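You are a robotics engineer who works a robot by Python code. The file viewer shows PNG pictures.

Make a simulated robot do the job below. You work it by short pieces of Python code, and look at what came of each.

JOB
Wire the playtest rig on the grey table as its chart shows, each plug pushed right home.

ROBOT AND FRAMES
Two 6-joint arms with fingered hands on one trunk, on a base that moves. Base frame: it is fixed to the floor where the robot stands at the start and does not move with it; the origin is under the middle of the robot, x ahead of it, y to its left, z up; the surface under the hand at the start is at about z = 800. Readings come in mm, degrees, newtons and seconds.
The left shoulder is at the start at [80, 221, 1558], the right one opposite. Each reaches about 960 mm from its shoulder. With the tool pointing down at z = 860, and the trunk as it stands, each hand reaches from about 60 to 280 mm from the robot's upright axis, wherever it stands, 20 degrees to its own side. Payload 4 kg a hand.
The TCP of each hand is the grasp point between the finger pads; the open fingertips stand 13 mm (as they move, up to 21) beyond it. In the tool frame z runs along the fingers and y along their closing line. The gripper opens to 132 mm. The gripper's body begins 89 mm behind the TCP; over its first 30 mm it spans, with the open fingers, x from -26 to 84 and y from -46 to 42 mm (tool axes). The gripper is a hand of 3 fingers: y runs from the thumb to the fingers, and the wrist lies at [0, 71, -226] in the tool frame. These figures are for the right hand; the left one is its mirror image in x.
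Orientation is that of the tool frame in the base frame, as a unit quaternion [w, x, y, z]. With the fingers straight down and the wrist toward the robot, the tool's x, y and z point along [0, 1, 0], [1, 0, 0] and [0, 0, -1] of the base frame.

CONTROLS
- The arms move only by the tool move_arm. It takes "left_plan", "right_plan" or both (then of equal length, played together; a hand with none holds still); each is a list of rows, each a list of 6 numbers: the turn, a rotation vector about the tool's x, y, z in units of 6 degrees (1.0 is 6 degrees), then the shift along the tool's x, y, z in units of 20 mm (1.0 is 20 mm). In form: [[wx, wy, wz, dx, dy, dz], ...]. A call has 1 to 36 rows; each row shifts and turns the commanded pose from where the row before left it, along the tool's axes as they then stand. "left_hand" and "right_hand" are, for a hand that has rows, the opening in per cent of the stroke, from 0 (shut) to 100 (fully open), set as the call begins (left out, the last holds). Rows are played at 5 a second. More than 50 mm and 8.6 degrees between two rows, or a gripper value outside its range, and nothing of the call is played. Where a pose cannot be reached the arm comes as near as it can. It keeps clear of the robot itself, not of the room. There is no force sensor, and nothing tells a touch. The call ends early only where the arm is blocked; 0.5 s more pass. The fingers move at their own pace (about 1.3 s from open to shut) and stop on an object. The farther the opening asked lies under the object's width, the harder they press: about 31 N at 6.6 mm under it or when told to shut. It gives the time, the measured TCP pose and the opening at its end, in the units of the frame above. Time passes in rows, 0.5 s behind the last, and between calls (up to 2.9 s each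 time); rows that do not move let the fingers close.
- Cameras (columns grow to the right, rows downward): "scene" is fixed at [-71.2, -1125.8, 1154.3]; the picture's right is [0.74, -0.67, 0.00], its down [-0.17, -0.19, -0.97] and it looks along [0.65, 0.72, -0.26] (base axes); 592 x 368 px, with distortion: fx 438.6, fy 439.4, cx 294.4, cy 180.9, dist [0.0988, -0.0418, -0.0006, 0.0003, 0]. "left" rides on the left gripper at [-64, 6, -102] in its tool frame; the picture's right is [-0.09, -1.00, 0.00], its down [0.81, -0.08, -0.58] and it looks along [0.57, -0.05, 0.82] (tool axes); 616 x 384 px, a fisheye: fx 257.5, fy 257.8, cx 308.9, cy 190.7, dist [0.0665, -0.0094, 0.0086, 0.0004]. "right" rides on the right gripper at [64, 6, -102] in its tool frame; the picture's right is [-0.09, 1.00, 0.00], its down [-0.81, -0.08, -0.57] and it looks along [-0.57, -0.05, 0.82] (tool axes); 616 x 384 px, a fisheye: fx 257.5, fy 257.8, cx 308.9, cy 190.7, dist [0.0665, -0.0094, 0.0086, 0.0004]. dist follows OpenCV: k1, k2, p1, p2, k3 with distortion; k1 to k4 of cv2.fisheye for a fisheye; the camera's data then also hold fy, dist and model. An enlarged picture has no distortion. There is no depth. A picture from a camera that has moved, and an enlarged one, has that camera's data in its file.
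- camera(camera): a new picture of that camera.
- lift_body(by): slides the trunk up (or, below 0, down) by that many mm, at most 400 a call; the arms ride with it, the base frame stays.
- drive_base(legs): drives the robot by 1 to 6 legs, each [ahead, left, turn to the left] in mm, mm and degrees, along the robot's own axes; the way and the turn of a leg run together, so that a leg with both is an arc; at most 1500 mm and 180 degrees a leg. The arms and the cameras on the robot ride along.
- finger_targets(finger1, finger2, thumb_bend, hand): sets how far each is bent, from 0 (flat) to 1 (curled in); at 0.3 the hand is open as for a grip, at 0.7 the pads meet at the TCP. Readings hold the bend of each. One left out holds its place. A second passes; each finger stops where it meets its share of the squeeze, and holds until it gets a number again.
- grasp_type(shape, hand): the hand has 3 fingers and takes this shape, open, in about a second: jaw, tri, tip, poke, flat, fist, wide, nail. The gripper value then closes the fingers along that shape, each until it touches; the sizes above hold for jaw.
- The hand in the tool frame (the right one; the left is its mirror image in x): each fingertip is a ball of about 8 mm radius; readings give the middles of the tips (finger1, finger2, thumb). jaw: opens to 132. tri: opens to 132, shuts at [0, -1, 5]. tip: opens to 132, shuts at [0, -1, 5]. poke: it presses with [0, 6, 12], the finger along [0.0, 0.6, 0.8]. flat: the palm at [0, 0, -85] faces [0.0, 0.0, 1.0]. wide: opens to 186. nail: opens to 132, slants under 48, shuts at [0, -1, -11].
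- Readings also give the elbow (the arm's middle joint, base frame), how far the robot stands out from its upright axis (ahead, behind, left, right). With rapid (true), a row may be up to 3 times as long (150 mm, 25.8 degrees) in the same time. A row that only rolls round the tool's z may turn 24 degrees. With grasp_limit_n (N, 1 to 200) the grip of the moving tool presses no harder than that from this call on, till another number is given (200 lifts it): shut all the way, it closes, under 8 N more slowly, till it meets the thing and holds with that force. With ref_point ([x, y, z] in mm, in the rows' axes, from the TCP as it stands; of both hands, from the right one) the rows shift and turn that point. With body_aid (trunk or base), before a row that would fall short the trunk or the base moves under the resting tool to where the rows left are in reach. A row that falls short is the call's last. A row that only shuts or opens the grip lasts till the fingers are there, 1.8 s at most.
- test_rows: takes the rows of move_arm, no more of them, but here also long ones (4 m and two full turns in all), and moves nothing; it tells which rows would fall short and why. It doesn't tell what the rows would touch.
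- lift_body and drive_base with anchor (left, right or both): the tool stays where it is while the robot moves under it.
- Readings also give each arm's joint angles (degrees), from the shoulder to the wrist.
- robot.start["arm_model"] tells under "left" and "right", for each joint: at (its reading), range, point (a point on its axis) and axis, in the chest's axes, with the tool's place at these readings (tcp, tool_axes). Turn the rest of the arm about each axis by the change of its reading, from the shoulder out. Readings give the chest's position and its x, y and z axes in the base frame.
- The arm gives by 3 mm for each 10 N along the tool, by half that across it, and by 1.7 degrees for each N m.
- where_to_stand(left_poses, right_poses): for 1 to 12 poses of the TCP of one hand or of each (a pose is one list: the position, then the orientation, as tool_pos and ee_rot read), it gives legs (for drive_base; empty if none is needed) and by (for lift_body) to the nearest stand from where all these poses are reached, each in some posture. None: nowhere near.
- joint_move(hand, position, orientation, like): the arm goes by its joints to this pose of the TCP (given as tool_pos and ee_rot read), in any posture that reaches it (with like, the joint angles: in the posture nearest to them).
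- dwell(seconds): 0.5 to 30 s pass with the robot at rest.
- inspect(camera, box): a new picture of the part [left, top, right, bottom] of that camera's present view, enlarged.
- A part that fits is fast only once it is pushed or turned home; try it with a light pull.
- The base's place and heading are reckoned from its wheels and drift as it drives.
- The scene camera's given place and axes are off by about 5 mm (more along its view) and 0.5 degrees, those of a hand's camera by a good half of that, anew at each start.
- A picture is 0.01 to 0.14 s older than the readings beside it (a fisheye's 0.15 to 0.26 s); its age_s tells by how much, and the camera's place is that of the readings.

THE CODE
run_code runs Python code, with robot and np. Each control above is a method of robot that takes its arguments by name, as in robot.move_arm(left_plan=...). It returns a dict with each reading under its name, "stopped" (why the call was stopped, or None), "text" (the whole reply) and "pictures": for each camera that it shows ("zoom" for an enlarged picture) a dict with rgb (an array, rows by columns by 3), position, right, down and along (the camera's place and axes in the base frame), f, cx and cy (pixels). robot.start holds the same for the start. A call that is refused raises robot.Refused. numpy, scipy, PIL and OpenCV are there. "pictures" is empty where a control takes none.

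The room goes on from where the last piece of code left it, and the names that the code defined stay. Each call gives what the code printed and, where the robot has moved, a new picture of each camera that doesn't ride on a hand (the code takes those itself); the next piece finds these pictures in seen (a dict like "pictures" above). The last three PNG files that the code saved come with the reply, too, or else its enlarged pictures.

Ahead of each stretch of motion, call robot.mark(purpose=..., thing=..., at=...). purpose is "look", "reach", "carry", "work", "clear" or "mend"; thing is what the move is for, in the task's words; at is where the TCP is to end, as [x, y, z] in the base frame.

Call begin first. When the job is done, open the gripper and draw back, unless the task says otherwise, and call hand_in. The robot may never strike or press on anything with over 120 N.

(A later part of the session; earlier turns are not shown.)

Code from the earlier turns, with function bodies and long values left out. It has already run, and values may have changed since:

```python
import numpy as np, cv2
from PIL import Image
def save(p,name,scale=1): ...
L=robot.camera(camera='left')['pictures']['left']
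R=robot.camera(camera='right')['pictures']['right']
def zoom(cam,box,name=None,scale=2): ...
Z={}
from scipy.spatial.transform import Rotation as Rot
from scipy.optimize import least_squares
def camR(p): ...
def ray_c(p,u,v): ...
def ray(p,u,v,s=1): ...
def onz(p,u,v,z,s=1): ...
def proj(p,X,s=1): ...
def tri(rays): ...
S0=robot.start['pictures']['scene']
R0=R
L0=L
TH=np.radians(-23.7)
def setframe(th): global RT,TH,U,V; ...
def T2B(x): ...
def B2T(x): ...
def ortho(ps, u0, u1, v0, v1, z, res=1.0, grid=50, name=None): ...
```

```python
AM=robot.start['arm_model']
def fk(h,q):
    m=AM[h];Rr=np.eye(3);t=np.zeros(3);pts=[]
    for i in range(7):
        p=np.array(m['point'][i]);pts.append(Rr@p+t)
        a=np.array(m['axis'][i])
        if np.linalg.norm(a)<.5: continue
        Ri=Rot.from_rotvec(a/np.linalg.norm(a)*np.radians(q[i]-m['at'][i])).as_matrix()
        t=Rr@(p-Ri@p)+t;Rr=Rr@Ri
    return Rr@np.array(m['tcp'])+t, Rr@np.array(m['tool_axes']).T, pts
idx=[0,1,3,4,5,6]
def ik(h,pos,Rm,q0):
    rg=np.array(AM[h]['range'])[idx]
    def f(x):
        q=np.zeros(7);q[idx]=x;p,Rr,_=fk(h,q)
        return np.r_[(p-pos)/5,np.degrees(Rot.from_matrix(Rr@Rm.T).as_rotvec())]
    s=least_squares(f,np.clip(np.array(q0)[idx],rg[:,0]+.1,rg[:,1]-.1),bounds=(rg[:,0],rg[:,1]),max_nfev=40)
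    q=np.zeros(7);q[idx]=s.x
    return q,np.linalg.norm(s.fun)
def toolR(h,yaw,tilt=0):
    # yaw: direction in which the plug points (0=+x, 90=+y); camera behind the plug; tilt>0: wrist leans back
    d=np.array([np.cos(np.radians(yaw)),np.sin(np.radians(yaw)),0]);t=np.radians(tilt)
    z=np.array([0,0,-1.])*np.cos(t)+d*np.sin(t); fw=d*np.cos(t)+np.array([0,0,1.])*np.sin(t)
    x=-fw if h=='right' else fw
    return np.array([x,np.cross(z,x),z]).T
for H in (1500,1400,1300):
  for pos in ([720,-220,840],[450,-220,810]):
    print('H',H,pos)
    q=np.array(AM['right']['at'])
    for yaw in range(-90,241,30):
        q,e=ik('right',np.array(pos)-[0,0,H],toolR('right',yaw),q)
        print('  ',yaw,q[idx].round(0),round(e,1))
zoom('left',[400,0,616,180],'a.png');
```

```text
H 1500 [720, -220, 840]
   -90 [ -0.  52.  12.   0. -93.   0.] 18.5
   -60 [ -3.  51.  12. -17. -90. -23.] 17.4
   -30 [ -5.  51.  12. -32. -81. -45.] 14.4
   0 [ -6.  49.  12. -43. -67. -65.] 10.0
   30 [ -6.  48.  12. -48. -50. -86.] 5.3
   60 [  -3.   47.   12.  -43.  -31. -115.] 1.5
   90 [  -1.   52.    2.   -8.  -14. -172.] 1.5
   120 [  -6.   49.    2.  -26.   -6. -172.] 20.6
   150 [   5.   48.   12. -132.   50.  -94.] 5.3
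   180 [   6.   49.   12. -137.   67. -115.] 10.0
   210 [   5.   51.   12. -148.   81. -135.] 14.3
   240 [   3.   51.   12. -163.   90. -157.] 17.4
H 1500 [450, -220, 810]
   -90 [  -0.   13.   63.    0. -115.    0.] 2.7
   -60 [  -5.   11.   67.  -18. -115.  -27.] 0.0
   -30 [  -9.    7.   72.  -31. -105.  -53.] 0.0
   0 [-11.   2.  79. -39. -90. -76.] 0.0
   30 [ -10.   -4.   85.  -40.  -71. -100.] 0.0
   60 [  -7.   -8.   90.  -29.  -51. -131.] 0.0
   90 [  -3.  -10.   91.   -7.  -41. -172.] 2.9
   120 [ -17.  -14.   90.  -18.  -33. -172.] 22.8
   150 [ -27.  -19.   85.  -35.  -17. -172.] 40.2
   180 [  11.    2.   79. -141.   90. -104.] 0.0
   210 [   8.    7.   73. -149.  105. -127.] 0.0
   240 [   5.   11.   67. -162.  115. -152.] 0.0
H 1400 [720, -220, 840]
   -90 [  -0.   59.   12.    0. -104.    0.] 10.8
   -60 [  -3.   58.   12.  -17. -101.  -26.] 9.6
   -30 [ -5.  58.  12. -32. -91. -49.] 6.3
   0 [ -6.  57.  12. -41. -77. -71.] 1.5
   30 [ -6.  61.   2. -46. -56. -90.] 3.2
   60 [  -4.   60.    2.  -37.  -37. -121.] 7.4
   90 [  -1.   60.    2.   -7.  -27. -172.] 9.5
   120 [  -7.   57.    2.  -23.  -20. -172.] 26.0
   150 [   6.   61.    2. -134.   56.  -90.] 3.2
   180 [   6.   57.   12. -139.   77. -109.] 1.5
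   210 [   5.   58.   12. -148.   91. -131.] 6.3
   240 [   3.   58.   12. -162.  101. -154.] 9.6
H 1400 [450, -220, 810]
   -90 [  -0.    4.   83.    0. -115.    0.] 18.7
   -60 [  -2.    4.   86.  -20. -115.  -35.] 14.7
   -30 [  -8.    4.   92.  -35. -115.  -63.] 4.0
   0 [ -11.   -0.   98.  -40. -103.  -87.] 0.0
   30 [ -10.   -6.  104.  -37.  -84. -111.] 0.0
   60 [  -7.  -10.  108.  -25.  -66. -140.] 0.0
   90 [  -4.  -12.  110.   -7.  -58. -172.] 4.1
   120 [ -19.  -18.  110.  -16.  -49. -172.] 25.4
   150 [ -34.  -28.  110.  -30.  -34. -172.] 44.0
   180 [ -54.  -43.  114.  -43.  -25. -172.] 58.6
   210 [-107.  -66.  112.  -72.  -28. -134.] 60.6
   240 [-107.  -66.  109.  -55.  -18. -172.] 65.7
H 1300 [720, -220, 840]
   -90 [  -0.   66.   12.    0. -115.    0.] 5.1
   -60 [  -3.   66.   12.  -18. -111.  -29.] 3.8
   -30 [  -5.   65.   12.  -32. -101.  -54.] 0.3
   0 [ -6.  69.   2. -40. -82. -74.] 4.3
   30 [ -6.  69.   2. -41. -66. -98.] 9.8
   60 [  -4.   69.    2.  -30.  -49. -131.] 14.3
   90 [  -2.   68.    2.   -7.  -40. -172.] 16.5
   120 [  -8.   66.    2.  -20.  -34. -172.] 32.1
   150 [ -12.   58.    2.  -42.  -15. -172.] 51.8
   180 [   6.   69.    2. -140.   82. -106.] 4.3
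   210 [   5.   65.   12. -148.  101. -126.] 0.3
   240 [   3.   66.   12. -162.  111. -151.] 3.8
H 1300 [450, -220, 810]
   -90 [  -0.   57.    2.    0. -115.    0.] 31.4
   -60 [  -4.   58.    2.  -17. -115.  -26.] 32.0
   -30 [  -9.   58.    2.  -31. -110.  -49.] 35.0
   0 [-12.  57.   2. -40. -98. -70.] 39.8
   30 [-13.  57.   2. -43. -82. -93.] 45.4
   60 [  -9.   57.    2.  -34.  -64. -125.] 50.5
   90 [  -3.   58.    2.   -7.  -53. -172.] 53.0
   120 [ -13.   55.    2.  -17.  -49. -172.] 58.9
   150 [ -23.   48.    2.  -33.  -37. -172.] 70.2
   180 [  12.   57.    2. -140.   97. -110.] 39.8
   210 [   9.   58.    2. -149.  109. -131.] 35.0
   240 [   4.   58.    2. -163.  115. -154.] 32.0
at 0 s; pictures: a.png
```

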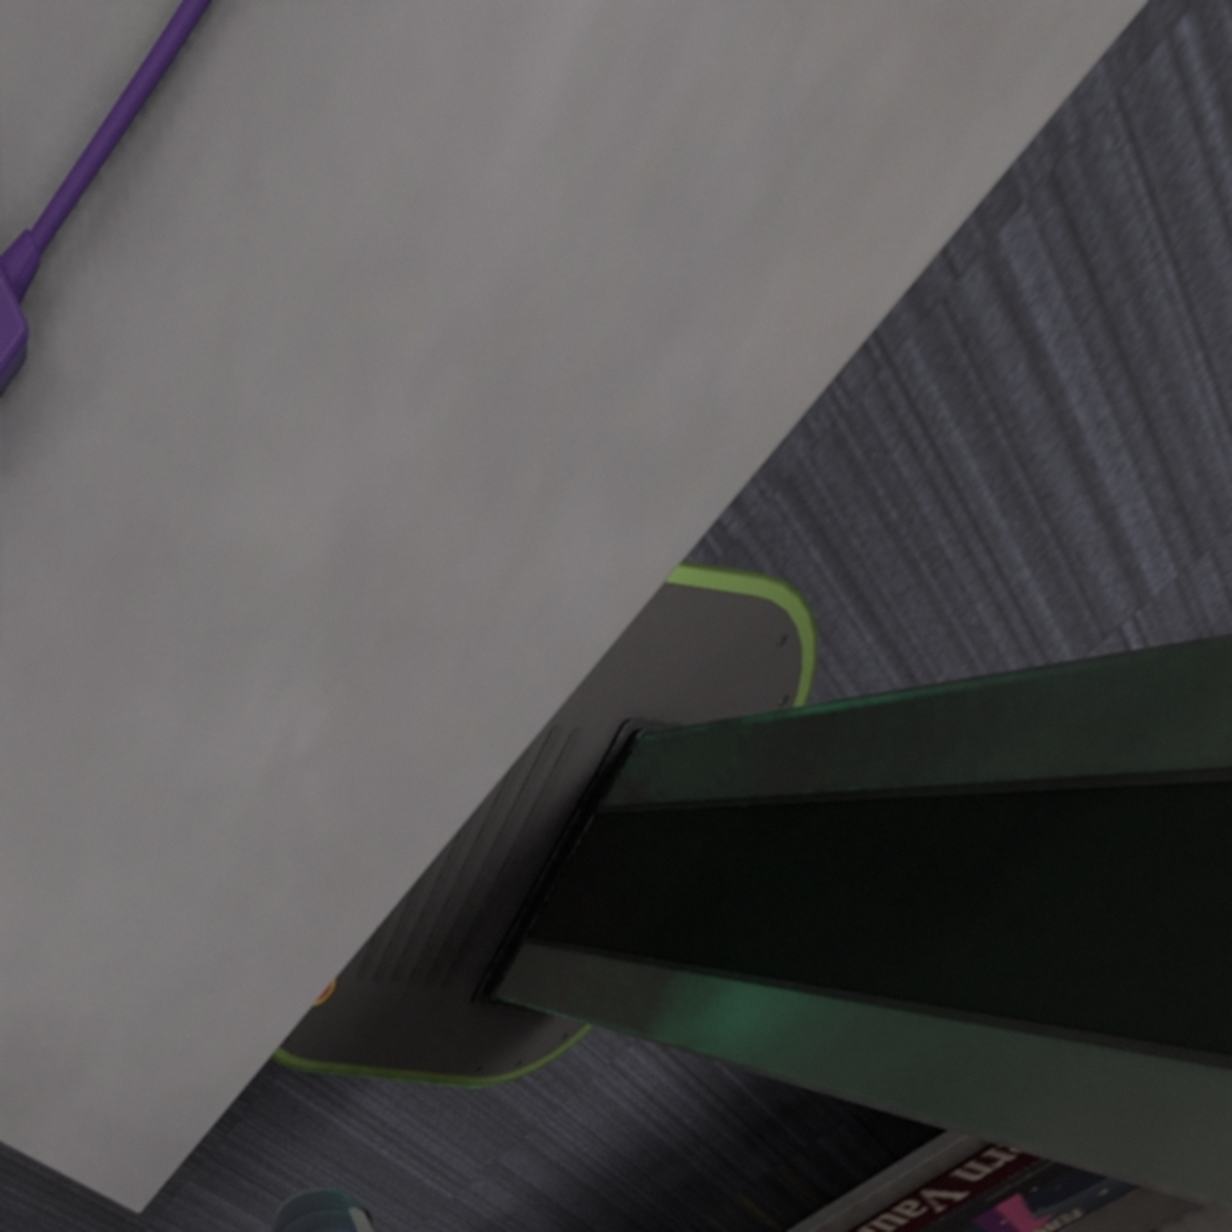

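```python
def vert(p,top,bot,z0,s=2):
    B=onz(p,*bot,z0,s);o,d=ray(p,*top,s)
    t=((B-o)[:2]@d[:2])/(d[:2]@d[:2]);return (o+t*d)[2]-z0
def onu(p,u,v,u0,s=1):
    o,d=ray(p,u,v,s);o=B2T(o);d=B2T(d);return o+d*(u0-o[0])/d[0]
z0=801
# blue
p=Z['b1'];print('blue h',vert(p,(733,437),(730,510),z0), vert(p,(842,315),(843,388),z0))
h=10
c=[B2T(onz(p,*q,z0+h,2)) for q in [(600,408),(733,437),(843,313),(715,288)]]
print([round(np.linalg.norm(c[i]-c[(i+1)%4]),1) for i in range(4)])
c=[B2T(onz(p,*q,z0+7.5,2)) for q in [(613,435),(716,456),(686,492),(578,472)]]
print([round(np.linalg.norm(c[i]-c[(i+1)%4]),1) for i in range(4)])
p=Z['b2'];print('red h',vert(p,(800,428),(800,527),z0))
c=[B2T(onz(p,*q,z0+12,2)) for q in [(735,427),(863,430),(850,279),(731,276)]]
print([round(np.linalg.norm(c[i]-c[(i+1)%4]),1) for i in range(4)])
# ports on plane
p=Z['b3']
for nm,q in dict(data=[(382,143),(411,158),(410,180),(381,165)],net=[(607,275),(643,296),(640,334),(604,312)],rl=[(820,410),(866,440),(861,475),(816,445)],rr=[(989,518),(1043,553),(1038,592),(984,556)],plate=[(962,477),(1082,548),(1066,638),(950,561)]).items():
    c=np.array([onu(p,*x,843,2) for x in q]);print(nm,c.mean(0),[round(np.linalg.norm(c[i]-c[(i+1)%4]),1) for i in range(4)])
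print(B2T(onz(p,752,535,z0,2)),B2T(onz(p,342,243,z0,2)),onu(p,792,238,843,2),onu(p,722,178,843,2))
zoom('right',[100,35,180,125],'a.png',1.5);zoom('right',[385,60,485,135],'b.png',1.5);zoom('right',[370,150,450,215],'c.png',1.5);
```

```text
blue h 8.346911414378269 8.622215737680904
[np.float64(15.3), np.float64(27.4), np.float64(15.0), np.float64(27.0)]
[np.float64(11.7), np.float64(7.5), np.float64(12.0), np.float64(7.9)]
red h 10.65828506008404
[np.float64(12.2), np.float64(27.9), np.float64(11.8), np.float64(28.0)]
data [ 843.   -493.06  841.11] [np.float64(13.9), np.float64(7.0), np.float64(13.9), np.float64(7.1)]
net [ 843.   -589.72  841.77] [np.float64(13.4), np.float64(10.9), np.float64(13.5), np.float64(10.8)]
rl [ 843.   -662.63  841.79] [np.float64(13.9), np.float64(9.3), np.float64(13.6), np.float64(9.3)]
rr [ 843.   -710.78  841.28] [np.float64(13.9), np.float64(9.5), np.float64(14.0), np.float64(9.5)]
plate [ 843.   -710.87  841.16] [np.float64(30.5), np.float64(22.2), np.float64(30.1), np.float64(21.4)]
[ 845.97 -638.38  801.  ] [ 846.27 -466.96  801.  ] [ 843.   -640.49  885.14] [ 843.   -616.92  890.61]
at 0 s; pictures: a.png, b.png, c.png
```

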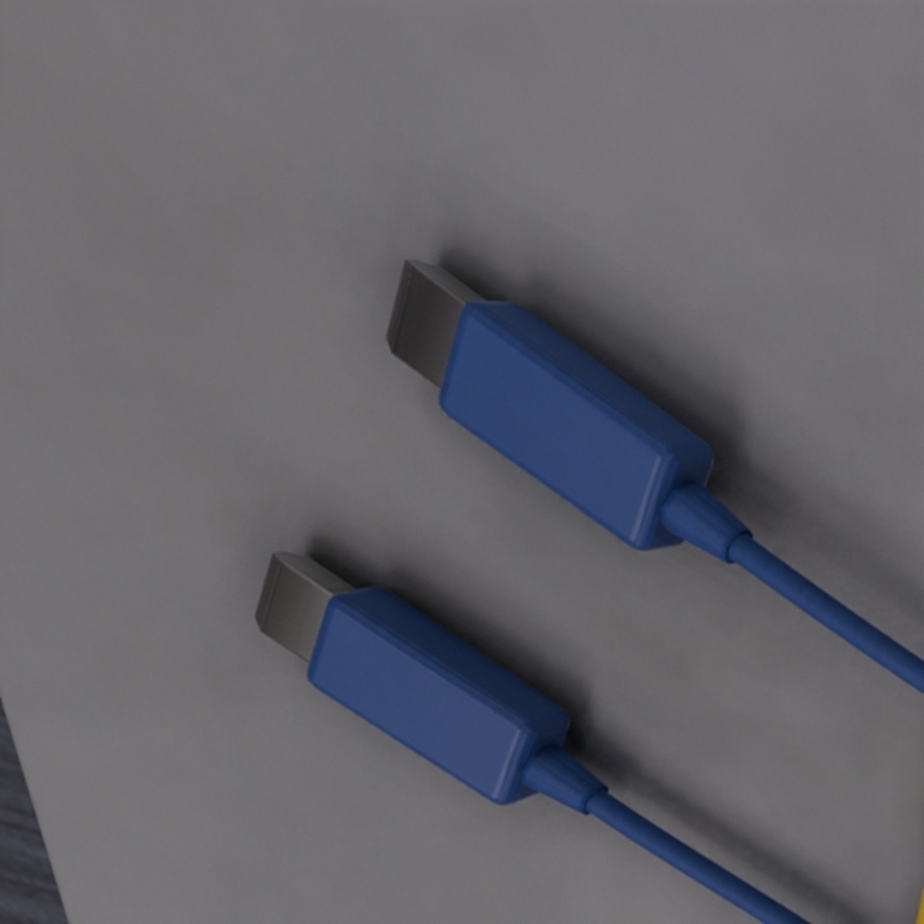

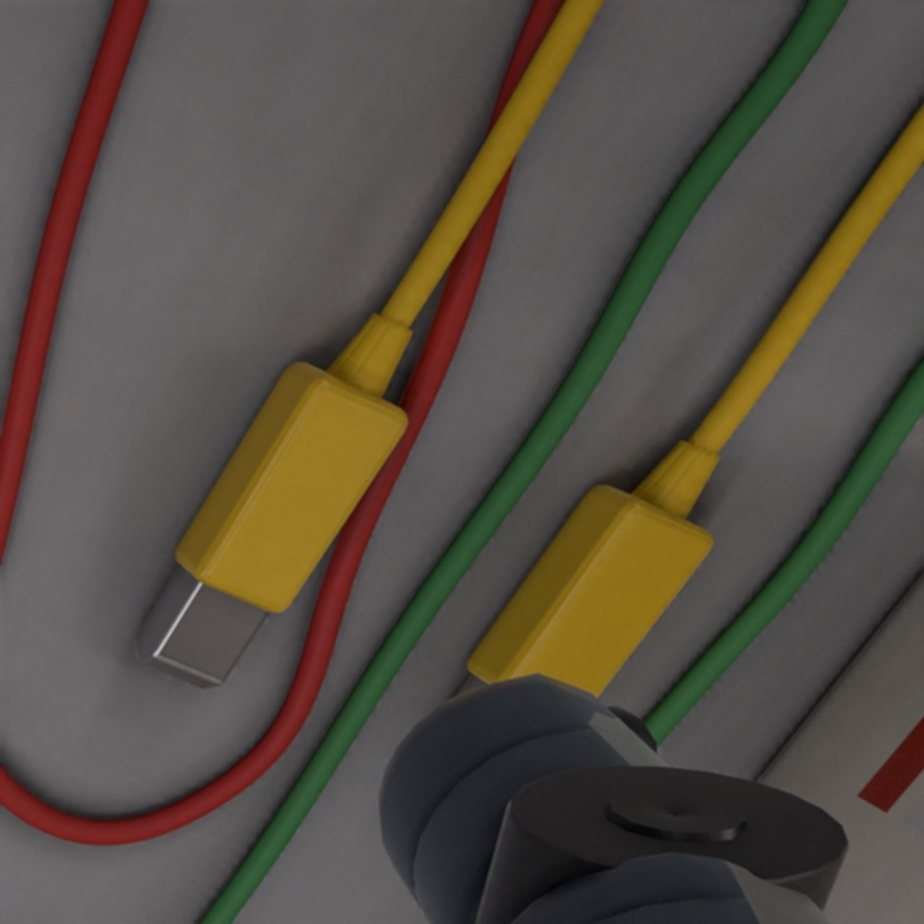

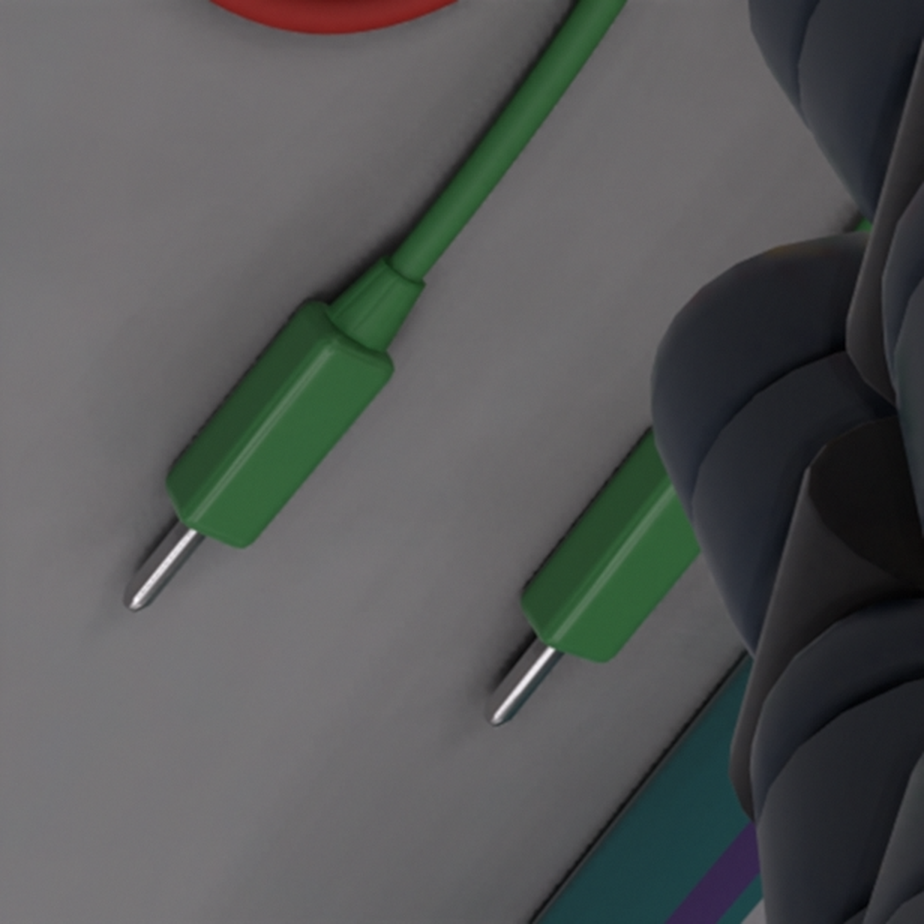

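```python
zoom('scene',[215,95,295,160],'a.png');zoom('scene',[470,270,590,350],'b.png');
zoom('right',[130,100,500,300],'c.png',1.5);
def q2R(q): return Rot.from_quat([q[1],q[2],q[3],q[0]]).as_matrix()
def R2q(Rm):
    x,y,z,w=Rot.from_matrix(Rm).as_quat();return [float(w),float(x),float(y),float(z)]
def pose(h,t,yaw,tilt=0): return list(map(float,T2B(t)))+R2q(RT@toolR(h,yaw,tilt))
print(robot.where_to_stand(right_poses=[pose('right',[805,-700,840],0),pose('right',[805,-300,840],0)],left_poses=[pose('left',[805,270,840],0),pose('left',[805,-100,840],0)]))
```

```text
{'stopped': None, 'text': 'legs: [[300.0, -300.0, 0.0], [0.0, 0.0, -15.0]]\nby: -100.0', 'legs': [[300.0, -300.0, 0.0], [0.0, 0.0, -15.0]], 'by': -100.0, 'pictures': {}}
at 0 s; pictures: scene, a.png, b.png, c.png
```

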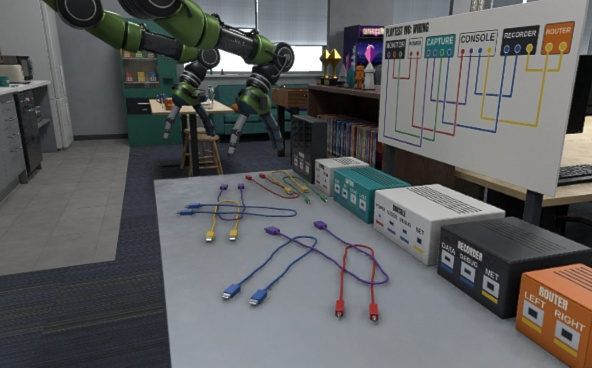

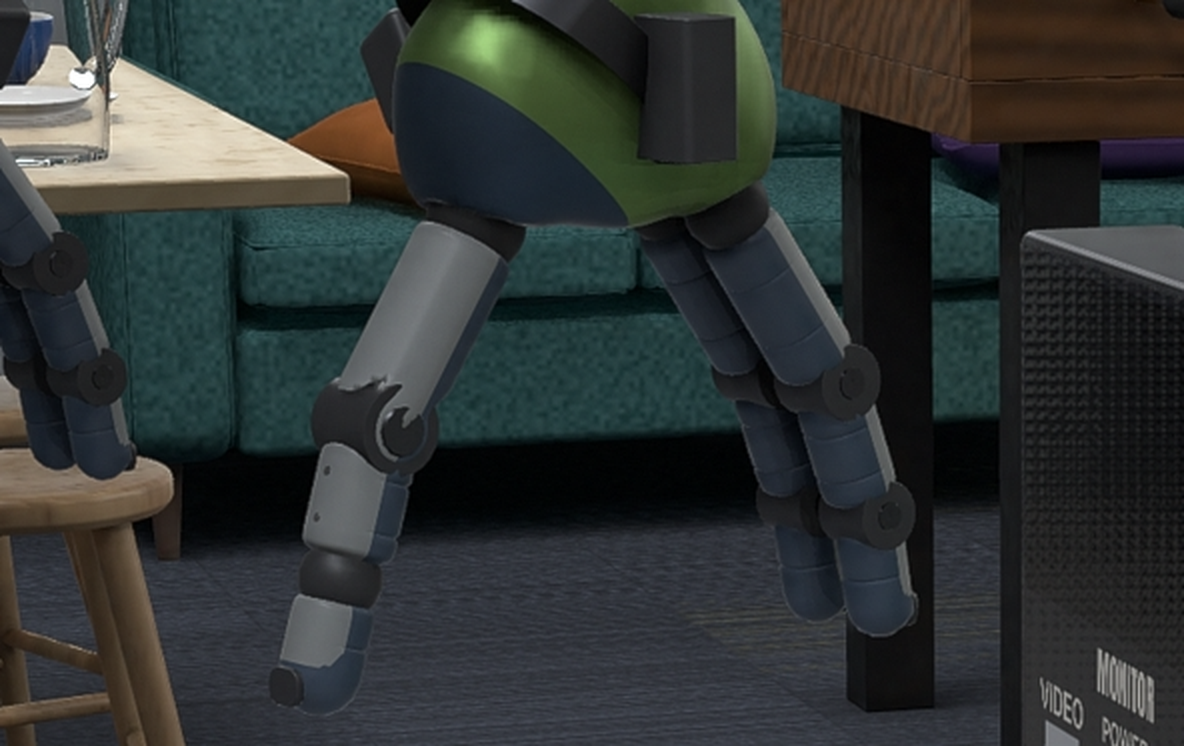

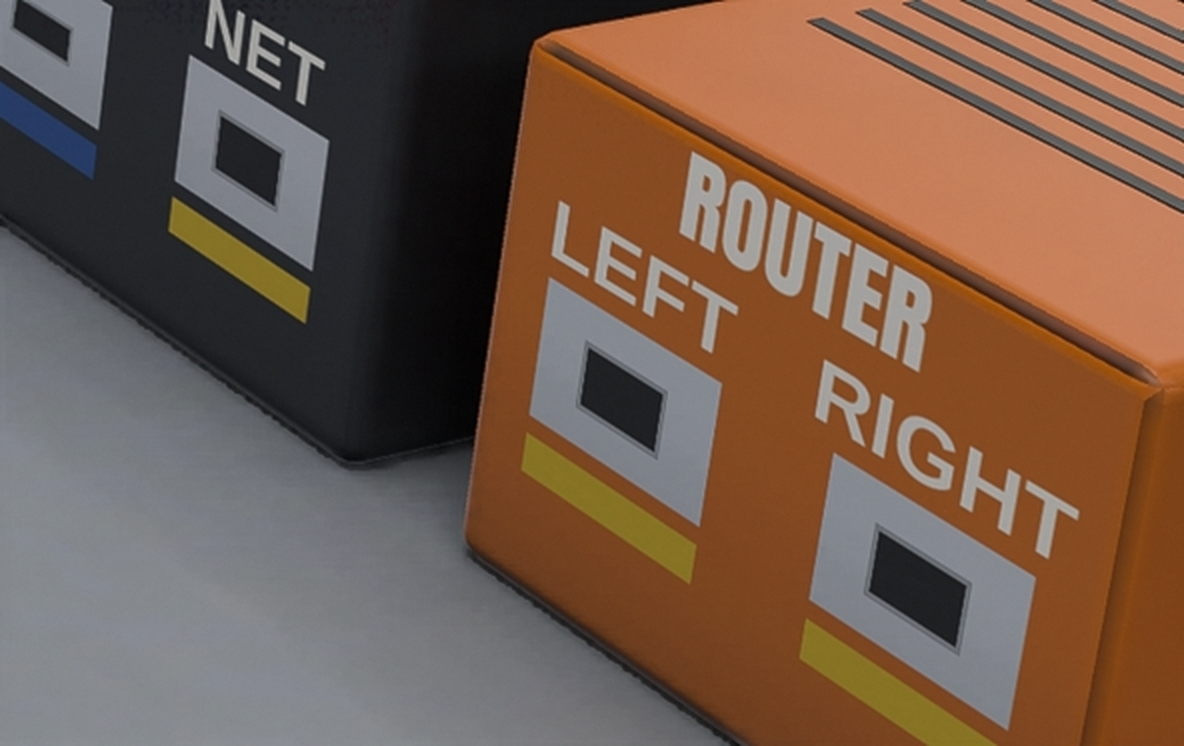

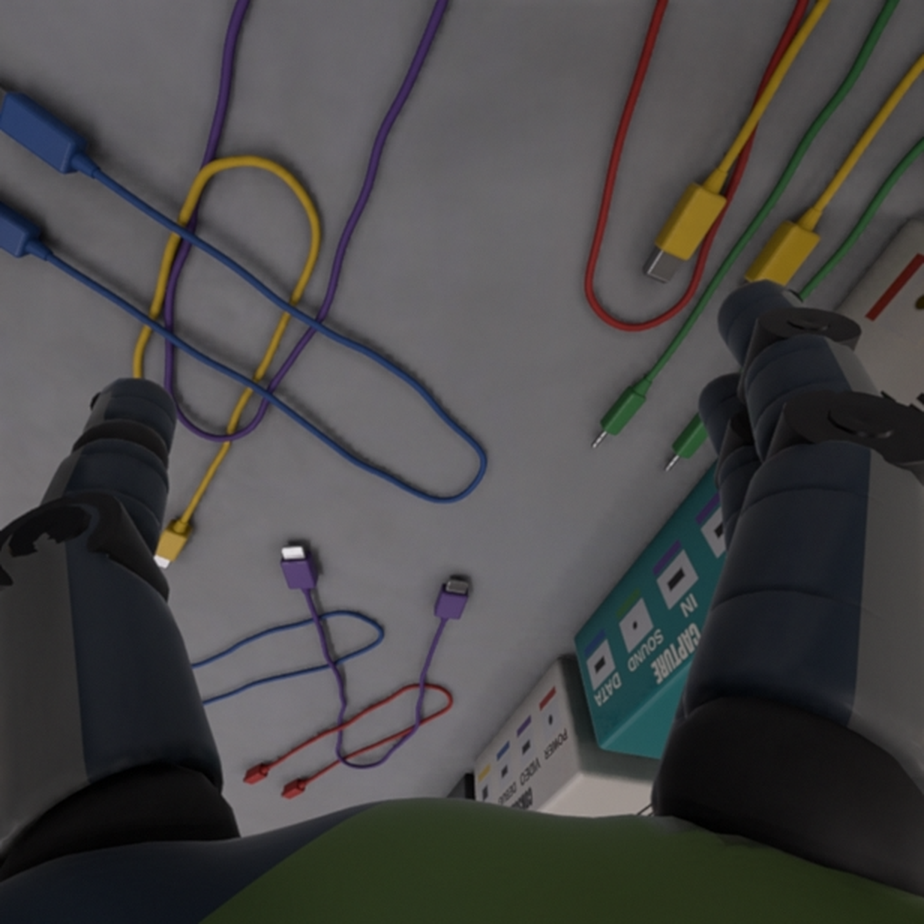

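```python
def Ry(a): return Rot.from_euler('y',a,degrees=True).as_matrix()
def Rz(a): return Rot.from_euler('z',a,degrees=True).as_matrix()
MIR=np.diag([1,-1,1.])
_m=AM['right'];_S=np.array(_m['point'][1]);_E=np.array(_m['point'][3]);_W=np.array(_m['point'][5])
_L1=np.linalg.norm(_E-_S);_L2=np.linalg.norm(_W-_E)
_a1=np.degrees(np.arctan2((_E-_S)[2],(_E-_S)[0]));_a2=np.degrees(np.arctan2((_W-_E)[2],(_W-_E)[0]))
_Rt=np.array(_m['tool_axes']).T;_wt=_Rt.T@(_W-np.array(_m['tcp']))
_F=Ry(129.67).T@_Rt
def aik(h,pos,Rm):
    # chest frame; returns j1,j2,j4,j5,j6,j7 (right-arm convention) and margin
    if h=='left': pos=MIR@pos;Rm=MIR@Rm@np.diag([-1,1,1.])
    w=pos+Rm@_wt-_S;r=np.hypot(w[0],w[1]);d=np.linalg.norm(w)
    j1=np.degrees(np.arctan2(w[1],w[0]))
    if d>_L1+_L2-.5: return np.zeros(6),-(d-_L1-_L2)-1,d
    el=np.degrees(np.arctan2(w[2],r))
    a1=el-np.degrees(np.arccos((_L1**2+d*d-_L2**2)/(2*_L1*d)));a2=el+np.degrees(np.arccos((_L2**2+d*d-_L1**2)/(2*_L2*d)))
    j2=38.78+a1-_a1;j4=37.28+(a2-a1)-(_a2-_a1)
    Rf=Rz(j1)@Ry(-(a2-_a2-13.74))
    e=Rot.from_matrix(Rf.T@Rm@_F.T).as_euler('XYX',degrees=True)
    q=np.array([-j1,j2,j4,e[0],-e[1],e[2]])
    mg=min(107-abs(j1),j2+66,147-j4,j4-14,115-abs(q[4]),172-abs(q[5]),164-abs(q[3]))
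    return q,mg,d
print(aik('right',np.array(_m['tcp']),_Rt)); print(aik('left',np.array(AM['left']['tcp']),np.array(AM['left']['tool_axes']).T))
plugs=dict(Y1a=(740,85,-90),Y1b=(790,85,-90),Ga=(760,-15,-93),Gb=(805,-15,-93),R1a=(675,285,85),R1b=(720,295,85),B1a=(470,30,165),B1b=(448,-12,165),Y2a=(530,-195,-100),Y2b=(485,-185,-100),P1a=(625,190,78),P1b=(580,200,75),P2a=(722,-200,92),P2b=(612,-200,108),R2a=(660,-545,-118),R2b=(615,-525,-115),B2a=(520,-450,-135),B2b=(485,-420,-130))
ports0=dict(Mon1=278,Mon3=180,Pow2=38,Cap2=-96,Cap4=-194,Con1=-272,Con4=-419,Rec3=-593,Rou2=-717)
def chk(h,t,yaw,c,H,tilt=5): return aik(h,np.array(t)-[c[0]+5,c[1],H],toolR(h,yaw,tilt))[1]
for c,H in [((300,-210),1500),((330,-210),1540),((260,-210),1470)]:
    print(c,H)
    print('  '+' '.join(f"{k}:{chk('left',[u,v,813],y,c,H):.0f}/{chk('right',[u,v,813],y,c,H):.0f}" for k,(u,v,y) in plugs.items()))
    print('  '+' '.join(f"{k}:{chk('left',[812,v,845],0,c,H):.0f}/{chk('right',[812,v,845],0,c,H):.0f}" for k,v in ports0.items()))
```

```text
(array([   0.02,   38.78,   37.28,   -0.01, -115.93,   -0.02]), np.float64(-0.9315403666352324), np.float64(703.7124677084694))
(array([ -12.54,   37.97,   38.78,    8.9 , -115.67,   13.56]), np.float64(-0.6698992815787221), np.float64(701.6038473424726))
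(300, -210) 1500
  Y1a:18/-108 Y1b:15/-135 Ga:-3/-57 Gb:-3/-85 R1a:8/-150 R1b:10/-170 B1a:7/-7 B1b:15/-4 Y2a:39/8 Y2b:30/12 P1a:4/-69 P1b:8/-72 P2a:2/40 P2b:6/34 R2a:-1/-7 R2b:29/-7 B2a:32/-0 B2b:27/3
  Mon1:50/-261 Mon3:41/-185 Pow2:28/-84 Cap2:18/-1 Cap4:15/15 Con1:16/16 Con4:-58/25 Rec3:-180/40 Rou2:-276/51
(330, -210) 1540
  Y1a:25/-117 Y1b:21/-142 Ga:-1/-65 Gb:-1/-91 R1a:14/-165 R1b:16/-183 B1a:12/-0 B1b:19/4 Y2a:34/16 Y2b:20/21 P1a:11/-88 P1b:16/-91 P2a:9/49 P2b:13/46 R2a:-19/0 R2b:11/0 B2a:28/6 B2b:22/10
  Mon1:54/-267 Mon3:46/-192 Pow2:32/-92 Cap2:22/-9 Cap4:19/19 Con1:21/20 Con4:-66/29 Rec3:-187/45 Rou2:-282/52
(260, -210) 1470
  Y1a:13/-114 Y1b:11/-143 Ga:-4/-64 Gb:-4/-93 R1a:3/-146 R1b:6/-168 B1a:4/-2 B1b:11/-4 Y2a:39/1 Y2b:36/5 P1a:-1/-62 P1b:2/-62 P2a:-1/33 P2b:0/24 R2a:11/-11 R2b:33/-12 B2a:26/-6 B2b:33/-4
  Mon1:46/-266 Mon3:37/-191 Pow2:26/-90 Cap2:17/-8 Cap4:14/15 Con1:17/15 Con4:-65/23 Rec3:-185/37 Rou2:-281/48
at 0 s; pictures: none, as the robot has not moved
```

```python
from scipy.interpolate import PchipInterpolator
import pickle
ST=dict(robot.start); T0=np.zeros(3)
def T2B(x): return np.asarray(x,float)@RT.T+T0
def B2T(x): return (np.asarray(x,float)-T0)@RT
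def meas(h): return np.array(ST[h+'_tool_pos'],float),q2R(ST[h+'_ee_rot'])
CMD={h:meas(h) for h in('left','right')}
def upd(r,show=True):
    ST.update({k:v for k,v in r.items() if k!='pictures'})
    if r.get('stopped'): print('STOPPED:',r['stopped'])
    return r
def Rx(a): return Rot.from_euler('x',a,degrees=True).as_matrix()
def wR(h,yaw,tilt,roll=0): return RT@Rz(yaw)@Rx(roll)@toolR(h,0,tilt)
def ytr(h,Rm,near=None):
    M=RT.T@Rm@toolR(h,0,0).T
    yaw,roll,p=Rot.from_matrix(M).as_euler('ZXY',degrees=True)
    if near is not None: yaw=near+(yaw-near+180)%360-180
    return np.array([yaw,-p,roll])
YAW={'left':113.7,'right':-66.3}
def cur(h,cmd=False):
    p,Rm=CMD[h] if cmd else meas(h)
    return np.r_[B2T(p),ytr(h,Rm,YAW[h])]
def mkpath(h,wps,step=35,astep=7.5,n=None,start=None):
    s0=cur(h) if start is None else start
    W=np.array([s0]+[list(w)+[0]*(6-len(w)) for w in wps],float)
    d=np.maximum(np.linalg.norm(np.diff(W[:,:3],axis=0),axis=1)/step,np.linalg.norm(np.diff(W[:,3:],axis=0),axis=1)/astep)+1e-6
    s=np.r_[0,np.cumsum(d)];f=PchipInterpolator(s,W,axis=0)
    ss=np.linspace(0,s[-1],400);P=f(ss)
    dd=np.maximum(np.linalg.norm(np.diff(P[:,:3],axis=0),axis=1)/step,np.linalg.norm(np.diff(P[:,3:],axis=0),axis=1)/astep)+1e-9
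    c=np.r_[0,np.cumsum(dd)]
    if n is None: n=int(np.ceil(c[-1]+(1.4 if c[-1]>1.5 else 0)))
    n=max(n,1);w=np.ones(n)
    if n>=4: w[0]=.55;w[-1]=.35;w[-2]=.75
    k=np.cumsum(w)/w.sum()*c[-1]
    return np.vstack([s0,f(np.interp(k,c,ss))])
def rows_of(h,P):
    rows=[]
    for a,b in zip(P[:-1],P[1:]):
        Ra=wR(h,*a[3:]);Rb=wR(h,*b[3:])
        rows.append([float(x) for x in np.r_[np.degrees(Rot.from_matrix(Ra.T@Rb).as_rotvec())/6,Ra.T@(T2B(b[:3])-T2B(a[:3]))/20]])
    return rows
def margins(h,P):
    c=np.array(ST['chest position']);C=np.array(ST['chest axes']).T
    return [aik(h,C.T@(T2B(p[:3])+[0,0,4]-c),C.T@wR(h,*p[3:])) for p in P]
def status(h):
    print(h,'t=%.1f'%ST['time_s'],cur(h),'gap',ST[h+'_finger_gap'],'q',np.array(ST[h+'_joint angles'])[idx].round(0),'chestz',ST['chest position'][2])
def play(paths,hands={},show=True,**kw):
    rows={h:rows_of(h,P) for h,P in paths.items()};n=max(len(r) for r in rows.values())
    for h in rows: rows[h]+=[[0.]*6]*(n-len(rows[h]))
    for i in range(0,n,36):
        a={h+'_plan':rows[h][i:i+36] for h in rows}
        if i==0: a.update({h+'_hand':float(v) for h,v in hands.items()})
        r=upd(robot.move_arm(**a,**kw))
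        if r['stopped']: break
    for h,P in paths.items():
        YAW[h]=P[-1][3];CMD[h]=(T2B(P[-1][:3]),wR(h,*P[-1][3:])) if not r['stopped'] else meas(h)
        if show: status(h)
    return r
def mark(purpose,thing,t): robot.mark(purpose=purpose,thing=thing,at=[float(x) for x in T2B(t[:3])])
def pct(mm): return float(np.clip(mm/132*100,0,100))
print(cur('left'),cur('right'))
wl=[list(B2T([290,230,1010]))+[23.7+20,5]]
wr=[list(B2T([400,-130,960]))+[-45,5]]
PL=mkpath('left',wl,step=40);PR=mkpath('right',wr,n=len(PL)-1)
print(len(PL),wl,wr)
print([round(m[1]) for m in margins('left',PL)],[round(m[1]) for m in margins('right',PR)])
print(robot.test_rows(left_plan=rows_of('left',PL),right_plan=rows_of('right',PR))['text'])
for c in [(300,-20,23.7),(280,-60,23.7),(330,-100,23.7),(330,-100,10)]:
    Rb=Rz(c[2]);o=np.array([c[0],c[1],1559])
    print(c,[aik('right',Rb.T@(np.array(t[:3])-o)-[5,0,0],Rb.T@toolR('right',t[3],5))[1:] for t in [(740,90,816,-90),(740,90,900,-90)]], Rb.T@(np.array([740,90,816])-o))
```

```text
[497.2  318.29 942.8  113.7   -0.     0.16] [638.46  39.78 941.   -66.3    0.08  -0.08]
12 [[np.float64(173.0941634376019), np.float64(327.1672516983275), np.float64(1010.0), 43.7, 5]] [[np.float64(418.5182483010993), np.float64(41.742973528241095), np.float64(960.0), -45, 5]]
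[0, -5, -12, -16, -19, -20, -19, -17, -14, -10, -6, -4] [1, -3, -7, -10, -13, -15, -17, -18, -19, -20, -21, -21]
left hand would fall short: row 1, 2, 3, 4, 5, 6, 7, 8, 9, 10, 11 (row 1: joint 5 at its end (1 is at the shoulder); short by 18.0 mm and 4.0 degrees; no clear posture reaches the last pose from here; it does with the base -71.0 mm ahead and -71.0 to the left; it does with the tool turned by [5.0, -14.0, 0.0] degrees about the base axes; with body_aid the robot looks for a place from which the rows are in reach)
right hand would fall short: row 1, 2, 3, 4, 5, 6, 7, 8, 9, 10, 11 (row 1: joint 5 at its end (1 is at the shoulder); short by 12.0 mm and 1.0 degrees; no clear posture reaches the last pose from here; it does with the base 318.0 mm ahead and 318.0 to the left; it does with the tool turned by [11.0, -28.0, 3.0] degrees about the base axes; with body_aid the robot looks for a place from which the rows are in reach)
left fingertips at the last pose, as now bent (base frame): [[303.0, 157.0, 1005.0], [326.0, 166.0, 1007.0], [264.0, 301.0, 1007.0]]
right fingertips at the last pose, as now bent (base frame): [[463.0, -93.0, 957.0], [471.0, -116.0, 959.0], [328.0, -158.0, 959.0]]
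(300, -20, 23.7) [(np.float64(16.247844205570416), np.float64(693.4185760101835)), (np.float64(-0.7610201551213436), np.float64(633.0341068747899))] [ 447.11  -76.13 -743.  ]
(280, -60, 23.7) [(np.float64(-1.6402543691344817), np.float64(721.6329434824834)), (np.float64(3.2254547231192134), np.float64(663.819978631229))] [ 481.5   -47.55 -743.  ]
(330, -100, 23.7) [(np.float64(9.123385408016677), np.float64(717.6759598906841)), (np.float64(5.9223486124525095), np.float64(659.5162183872259))] [ 451.79    9.18 -743.  ]
(330, -100, 10) [(np.float64(-36.38274515437206), np.float64(756.375434267721)), (np.float64(12.481315480342715), np.float64(701.4318616048574))] [ 436.76  115.92 -743.  ]
at 0 s; pictures: scene
```

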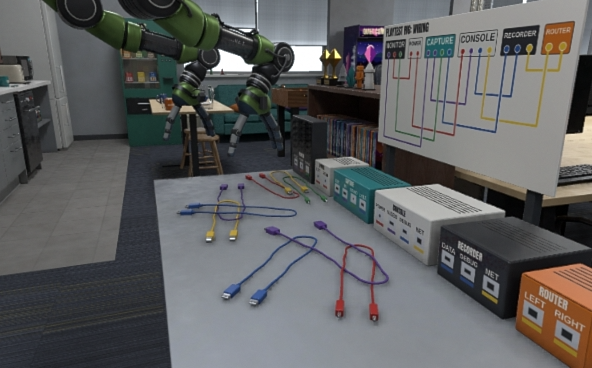

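```python
def relieve(h,P,lim=111,keep_end=True):
    c=np.array(ST['chest position']);C=np.array(ST['chest axes']).T
    sh=c+C@np.array([74,-221 if h=='right' else 221,0]);need=[];axs=[]
    for p in P:
        X=T2B(p[:3]);Rm=wR(h,*p[3:]);w=X+Rm@_wt-sh;w[2]=0;w/=np.linalg.norm(w);ax=np.cross(w,[0,0,1.]);axs.append(ax)
        for a in np.arange(0,60,.5):
            q,mg,d=aik(h,C.T@(X+[0,0,4]-c),C.T@Rot.from_rotvec(ax*np.radians(a)).as_matrix()@Rm)
            if abs(q[4])<=lim: break
        need.append(a)
    need=np.array(need);need[0]=0
    e=need.copy()
    for i in range(1,len(e)): e[i]=max(e[i],e[i-1]-4)
    for i in range(len(e)-2,0,-1): e[i]=max(e[i],e[i+1]-4)
    e[0]=0
    if keep_end:
        e[-1]=0
        for i in range(len(e)-2,0,-1): e[i]=min(e[i],e[i+1]+6)
    Q=P.copy()
    for i,(a,ax) in enumerate(zip(e,axs)):
        if a>0: Q[i,3:]=ytr(h,Rot.from_rotvec(ax*np.radians(a)).as_matrix()@wR(h,*P[i,3:]),P[i,3])
    return Q
def refine(h,P):
    # split rows that are too long
    out=[P[0]]
    for a,b in zip(P[:-1],P[1:]):
        ang=np.degrees(Rot.from_matrix(wR(h,*a[3:]).T@wR(h,*b[3:])).magnitude())
        k=int(np.ceil(max(ang/8.45,np.linalg.norm(b[:3]-a[:3])/49,1e-6)))
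        for j in range(1,k+1): out.append(a+(b-a)*j/k)
    return np.array(out)
def plan(h,wps,step=35,astep=7.0,keep_end=True,n=None,start=None,lim=111):
    P=refine(h,relieve(h,mkpath(h,wps,step,astep,n,start),lim,keep_end))
    m=margins(h,P);print(h,len(P)-1,'rows; margins',[round(x[1]) for x in m]);return P
def test(**paths):
    rows={h:rows_of(h,P)[:36] for h,P in paths.items()};n=max(len(r) for r in rows.values())
    print(robot.test_rows(**{h+'_plan':r+[[0.]*6]*(n-len(r)) for h,r in rows.items()})['text'])
PL=plan('left',[list(B2T([340,250,1000]))+[23.7+10,25]],keep_end=False)
PR=plan('right',[list(B2T([400,-100,920]))+[-85,5,12]],keep_end=False,n=len(PL)-1)
print(PL[-1],PR[-1]);test(left=PL,right=PR)
```

```text
left 16 rows; margins [0, -1, 1, 4, 4, 4, 4, 4, 4, 4, 4, 5, 7, 9, 13, 18, 21]
right 18 rows; margins [1, -1, 1, 4, 4, 4, 4, 4, 4, 4, 4, 4, 4, 4, 4, 4, 4, 4, 4]
[ 210.84  365.58 1000.     33.7    25.      0.  ] [406.46  69.21 920.   -85.98   1.02  16.6 ]
left hand would fall short: row 1, 2, 4, 5, 6, 7, 8, 9, 10, 11, 12, 13, 14, 15, 16 (row 1: joint 5 at its end (1 is at the shoulder); short by 5.0 mm and 6.0 degrees; another posture of the arm reaches the last pose; with body_aid the robot looks for a place from which the rows are in reach)
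right hand would fall short: row 1, 2, 4, 5, 6, 7, 8, 9, 10, 11, 12, 13, 14, 15, 16, 17, 18 (row 1: joint 5 at its end (1 is at the shoulder); short by 3.0 mm and 6.0 degrees; another posture of the arm reaches the last pose; with body_aid the robot looks for a place from which the rows are in reach)
left fingertips at the last pose, as now bent (base frame): [[343.0, 177.0, 991.0], [365.0, 180.0, 1001.0], [328.0, 325.0, 997.0]]
right fingertips at the last pose, as now bent (base frame): [[470.0, -114.0, 939.0], [462.0, -136.0, 939.0], [331.0, -77.0, 897.0]]
at 0 s; pictures: scene
```

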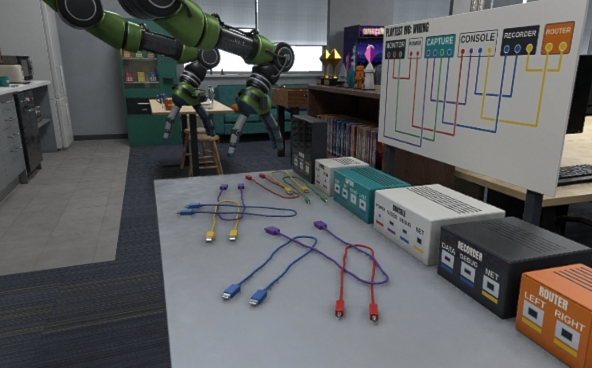

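```python
for lim in (108,105,102):
    PL=plan('left',[list(B2T([340,250,1000]))+[23.7+10,25]],keep_end=False,lim=lim)
    PR=plan('right',[list(B2T([400,-100,920]))+[-85,5,12]],keep_end=False,n=len(PL)-1,lim=lim)
    test(left=PL,right=PR)
print(robot.test_rows(right_plan=[[0,0,0,0,0,0]])['text'])
print(robot.test_rows(right_plan=[[-1,0,0,0,0,0]])['text'])
print(robot.test_rows(right_plan=[[1,0,0,0,0,0]])['text'])
```

```text
left 16 rows; margins [0, -1, 2, 7, 7, 7, 7, 7, 7, 7, 7, 8, 9, 12, 16, 18, 21]
right 18 rows; margins [1, -1, 2, 7, 7, 7, 7, 7, 7, 7, 7, 7, 7, 7, 7, 7, 7, 7, 7]
left hand would fall short: row 1 (row 1: joint 5 at its end (1 is at the shoulder); short by 5.0 mm and 5.0 degrees; another posture of the arm reaches the last pose; with body_aid the robot looks for a place from which the rows are in reach)
right hand would fall short: row 1, 2, 4, 5, 6, 7, 8, 9, 10, 11, 12, 13, 14, 15, 16, 17, 18 (row 1: joint 5 at its end (1 is at the shoulder); short by 3.0 mm and 7.0 degrees; another posture of the arm reaches the last pose; with body_aid the robot looks for a place from which the rows are in reach)
left fingertips at the last pose, as now bent (base frame): [[343.0, 176.0, 991.0], [365.0, 180.0, 1001.0], [328.0, 325.0, 997.0]]
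right fingertips at the last pose, as now bent (base frame): [[469.0, -114.0, 942.0], [461.0, -137.0, 942.0], [333.0, -76.0, 895.0]]
left 17 rows; margins [0, -1, 1, 5, 10, 10, 10, 10, 10, 10, 10, 10, 11, 12, 15, 19, 21, 21]
right 20 rows; margins [1, -1, 1, 5, 10, 10, 10, 10, 10, 10, 10, 11, 10, 10, 10, 11, 10, 10, 10, 10, 10]
left hand would fall short: row 1 (row 1: joint 5 at its end (1 is at the shoulder); short by 4.0 mm and 6.0 degrees; another posture of the arm reaches the last pose; with body_aid the robot looks for a place from which the rows are in reach)
right hand would fall short: row 1, 2, 9, 10, 12, 13, 15, 16, 18 (row 1: joint 5 at its end (1 is at the shoulder); short by 3.0 mm and 6.0 degrees; another posture of the arm reaches the last pose; with body_aid the robot looks for a place from which the rows are in reach)
left fingertips at the last pose, as now bent (base frame): [[343.0, 176.0, 991.0], [364.0, 180.0, 1001.0], [327.0, 325.0, 997.0]]
right fingertips at the last pose, as now bent (base frame): [[468.0, -115.0, 945.0], [460.0, -137.0, 944.0], [334.0, -76.0, 892.0]]
left 17 rows; margins [0, -1, 2, 7, 13, 13, 13, 13, 13, 13, 13, 13, 14, 15, 17, 21, 22, 21]
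right 20 rows; margins [1, -1, 2, 7, 13, 13, 13, 13, 13, 13, 13, 13, 13, 13, 13, 13, 13, 13, 13, 13, 14]
left hand would fall short: row 1 (row 1: joint 5 at its end (1 is at the shoulder); short by 4.0 mm and 6.0 degrees; another posture of the arm reaches the last pose; with body_aid the robot looks for a place from which the rows are in reach)
right hand would fall short: row 1 (row 1: joint 5 at its end (1 is at the shoulder); short by 3.0 mm and 7.0 degrees; another posture of the arm reaches the last pose; with body_aid the robot looks for a place from which the rows are in reach)
left fingertips at the last pose, as now bent (base frame): [[343.0, 177.0, 992.0], [365.0, 181.0, 1003.0], [328.0, 325.0, 996.0]]
right fingertips at the last pose, as now bent (base frame): [[467.0, -115.0, 949.0], [459.0, -138.0, 947.0], [336.0, -75.0, 889.0]]
every row is in reach
right fingertips at the last pose, as now bent (base frame): [[672.0, -209.0, 939.0], [672.0, -233.0, 939.0], [523.0, -221.0, 940.0]]
right hand would fall short: row 1 (row 1: joint 5 at its end (1 is at the shoulder); short by 1.0 mm and 5.0 degrees; no clear posture reaches the last pose from here; it does with the base 318.0 mm ahead and 318.0 to the left; it does with the tool turned by [11.0, -11.0, 1.0] degrees about the base axes; with body_aid the robot looks for a place from which the rows are in reach)
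right fingertips at the last pose, as now bent (base frame): [[673.0, -209.0, 947.0], [673.0, -233.0, 947.0], [524.0, -221.0, 932.0]]
every row is in reach
right fingertips at the last pose, as now bent (base frame): [[672.0, -209.0, 931.0], [672.0, -233.0, 931.0], [523.0, -221.0, 948.0]]
at 0 s; pictures: scene
```

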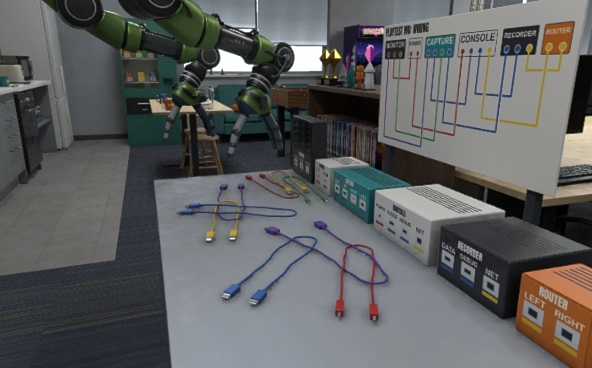

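```python
s0=cur('right')
for t in [s0+[0,0,0,0,0,6],s0+[0,0,0,0,0,-6]]+[np.r_[B2T([400,-100,z]),-85,5,r] for z,r in[(920,12),(920,17),(920,22),(920,27),(880,5),(880,10),(880,15),(850,0),(850,5)]]+[np.r_[B2T([x,-220,z]),-66.3,0,0] for x,z in [(500,820),(500,840),(500,860),(500,880),(400,820),(400,840),(400,860)]]:
    P=np.array([s0,t]);m=margins('right',P)[-1]
    tx=robot.test_rows(right_plan=rows_of('right',P))['text'].split('\n')[0]
    print(t.round(0),m[0].round(0),round(m[2]),tx[:130])
```

```text
[638.  40. 941. -66.   0.   6.] [  -0.   33.   49.   -0. -116.    0.] 685 right hand would fall short: row 1 (row 1: joint 5 at its end (1 is at the shoulder); short by 1.0 mm and 5.0 degrees; no clear po
[638.  40. 941. -66.   0.  -6.] [0. 0. 0. 0. 0. 0.] 732 every row is in reach
[406.  69. 920. -85.   5.  12.] [ -21.   -1.   94.   16. -116.   46.] 547 right hand would fall short: row 1 (row 1: joint 5 at its end (1 is at the shoulder); short by 234.0 mm and 24.0 degrees; no clear
[406.  69. 920. -85.   5.  17.] [ -23.   -4.   96.   13. -112.   47.] 535 right hand would fall short: row 1 (row 1: joint 5 at its end (1 is at the shoulder); short by 234.0 mm and 26.0 degrees; another 
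[406.  69. 920. -85.   5.  22.] [ -25.   -6.   99.   10. -108.   48.] 526 right hand would fall short: row 1 (row 1: joint 5 at its end (1 is at the shoulder); short by 234.0 mm and 30.0 degrees; another 
[406.  69. 920. -85.   5.  27.] [ -27.   -8.  100.    7. -104.   50.] 519 right hand would fall short: row 1 (row 1: joint 5 at its end (1 is at the shoulder); short by 234.0 mm and 34.0 degrees; another 
[406.  69. 880. -85.   5.   5.] [ -18.    3.   81.   18. -114.   42.] 595 right hand would fall short: row 1 (row 1: joint 5 at its end (1 is at the shoulder); short by 239.0 mm and 20.0 degrees; another 
[406.  69. 880. -85.   5.  10.] [ -20.    0.   85.   16. -111.   43.] 582 right hand would fall short: row 1 (row 1: joint 5 at its end (1 is at the shoulder); short by 239.0 mm and 22.0 degrees; another 
[406.  69. 880. -85.   5.  15.] [ -22.   -2.   88.   14. -107.   44.] 570 right hand would fall short: row 1 (row 1: joint 5 at its end (1 is at the shoulder); short by 240.0 mm and 25.0 degrees; another 
[406.  69. 850. -85.   5.   0.] [ -16.    7.   70.   20. -112.   39.] 632 right hand would fall short: row 1 (row 1: joint 5 at its end (1 is at the shoulder); short by 247.0 mm and 19.0 degrees; another 
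[406.  69. 850. -85.   5.   5.] [ -18.    4.   74.   18. -109.   40.] 617 right hand would fall short: row 1 (row 1: joint 5 at its end (1 is at the shoulder); short by 247.0 mm and 20.0 degrees; another 
[546.  -0. 820. -66.   0.   0.] [  -0.   28.   34.    0. -102.    0.] 708 every row is in reach
[546.  -0. 840. -66.   0.   0.] [  -0.   24.   44.    0. -108.    0.] 693 every row is in reach
[546.  -0. 860. -66.   0.   0.] [  -0.   22.   51.    0. -113.    0.] 679 right hand would fall short: row 1 (row 1: joint 5 at its end (1 is at the shoulder); short by 107.0 mm and 0.0 degrees; another p
[546.  -0. 880. -66.   0.   0.] [  -0.   20.   57.    0. -118.    0.] 666 right hand would fall short: row 1 (row 1: joint 5 at its end (1 is at the shoulder); short by 108.0 mm and 0.0 degrees; no clear 
[455. -41. 820. -66.   0.   0.] [  -0.    6.   66.    0. -112.    0.] 642 right hand would fall short: row 1 (row 1: joint 5 at its end (1 is at the shoulder); short by 230.0 mm and 0.0 degrees; another p
[455. -41. 840. -66.   0.   0.] [  -0.    5.   71.    0. -116.    0.] 627 right hand would fall short: row 1 (row 1: joint 5 at its end (1 is at the shoulder); short by 220.0 mm and 0.0 degrees; no clear 
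[455. -41. 860. -66.   0.   0.] [  -0.    4.   76.    0. -120.    0.] 611 right hand would fall short: row 1 (row 1: joint 5 at its end (1 is at the shoulder); short by 214.0 mm and 0.0 degrees; no clear
at 0 s; pictures: scene
```

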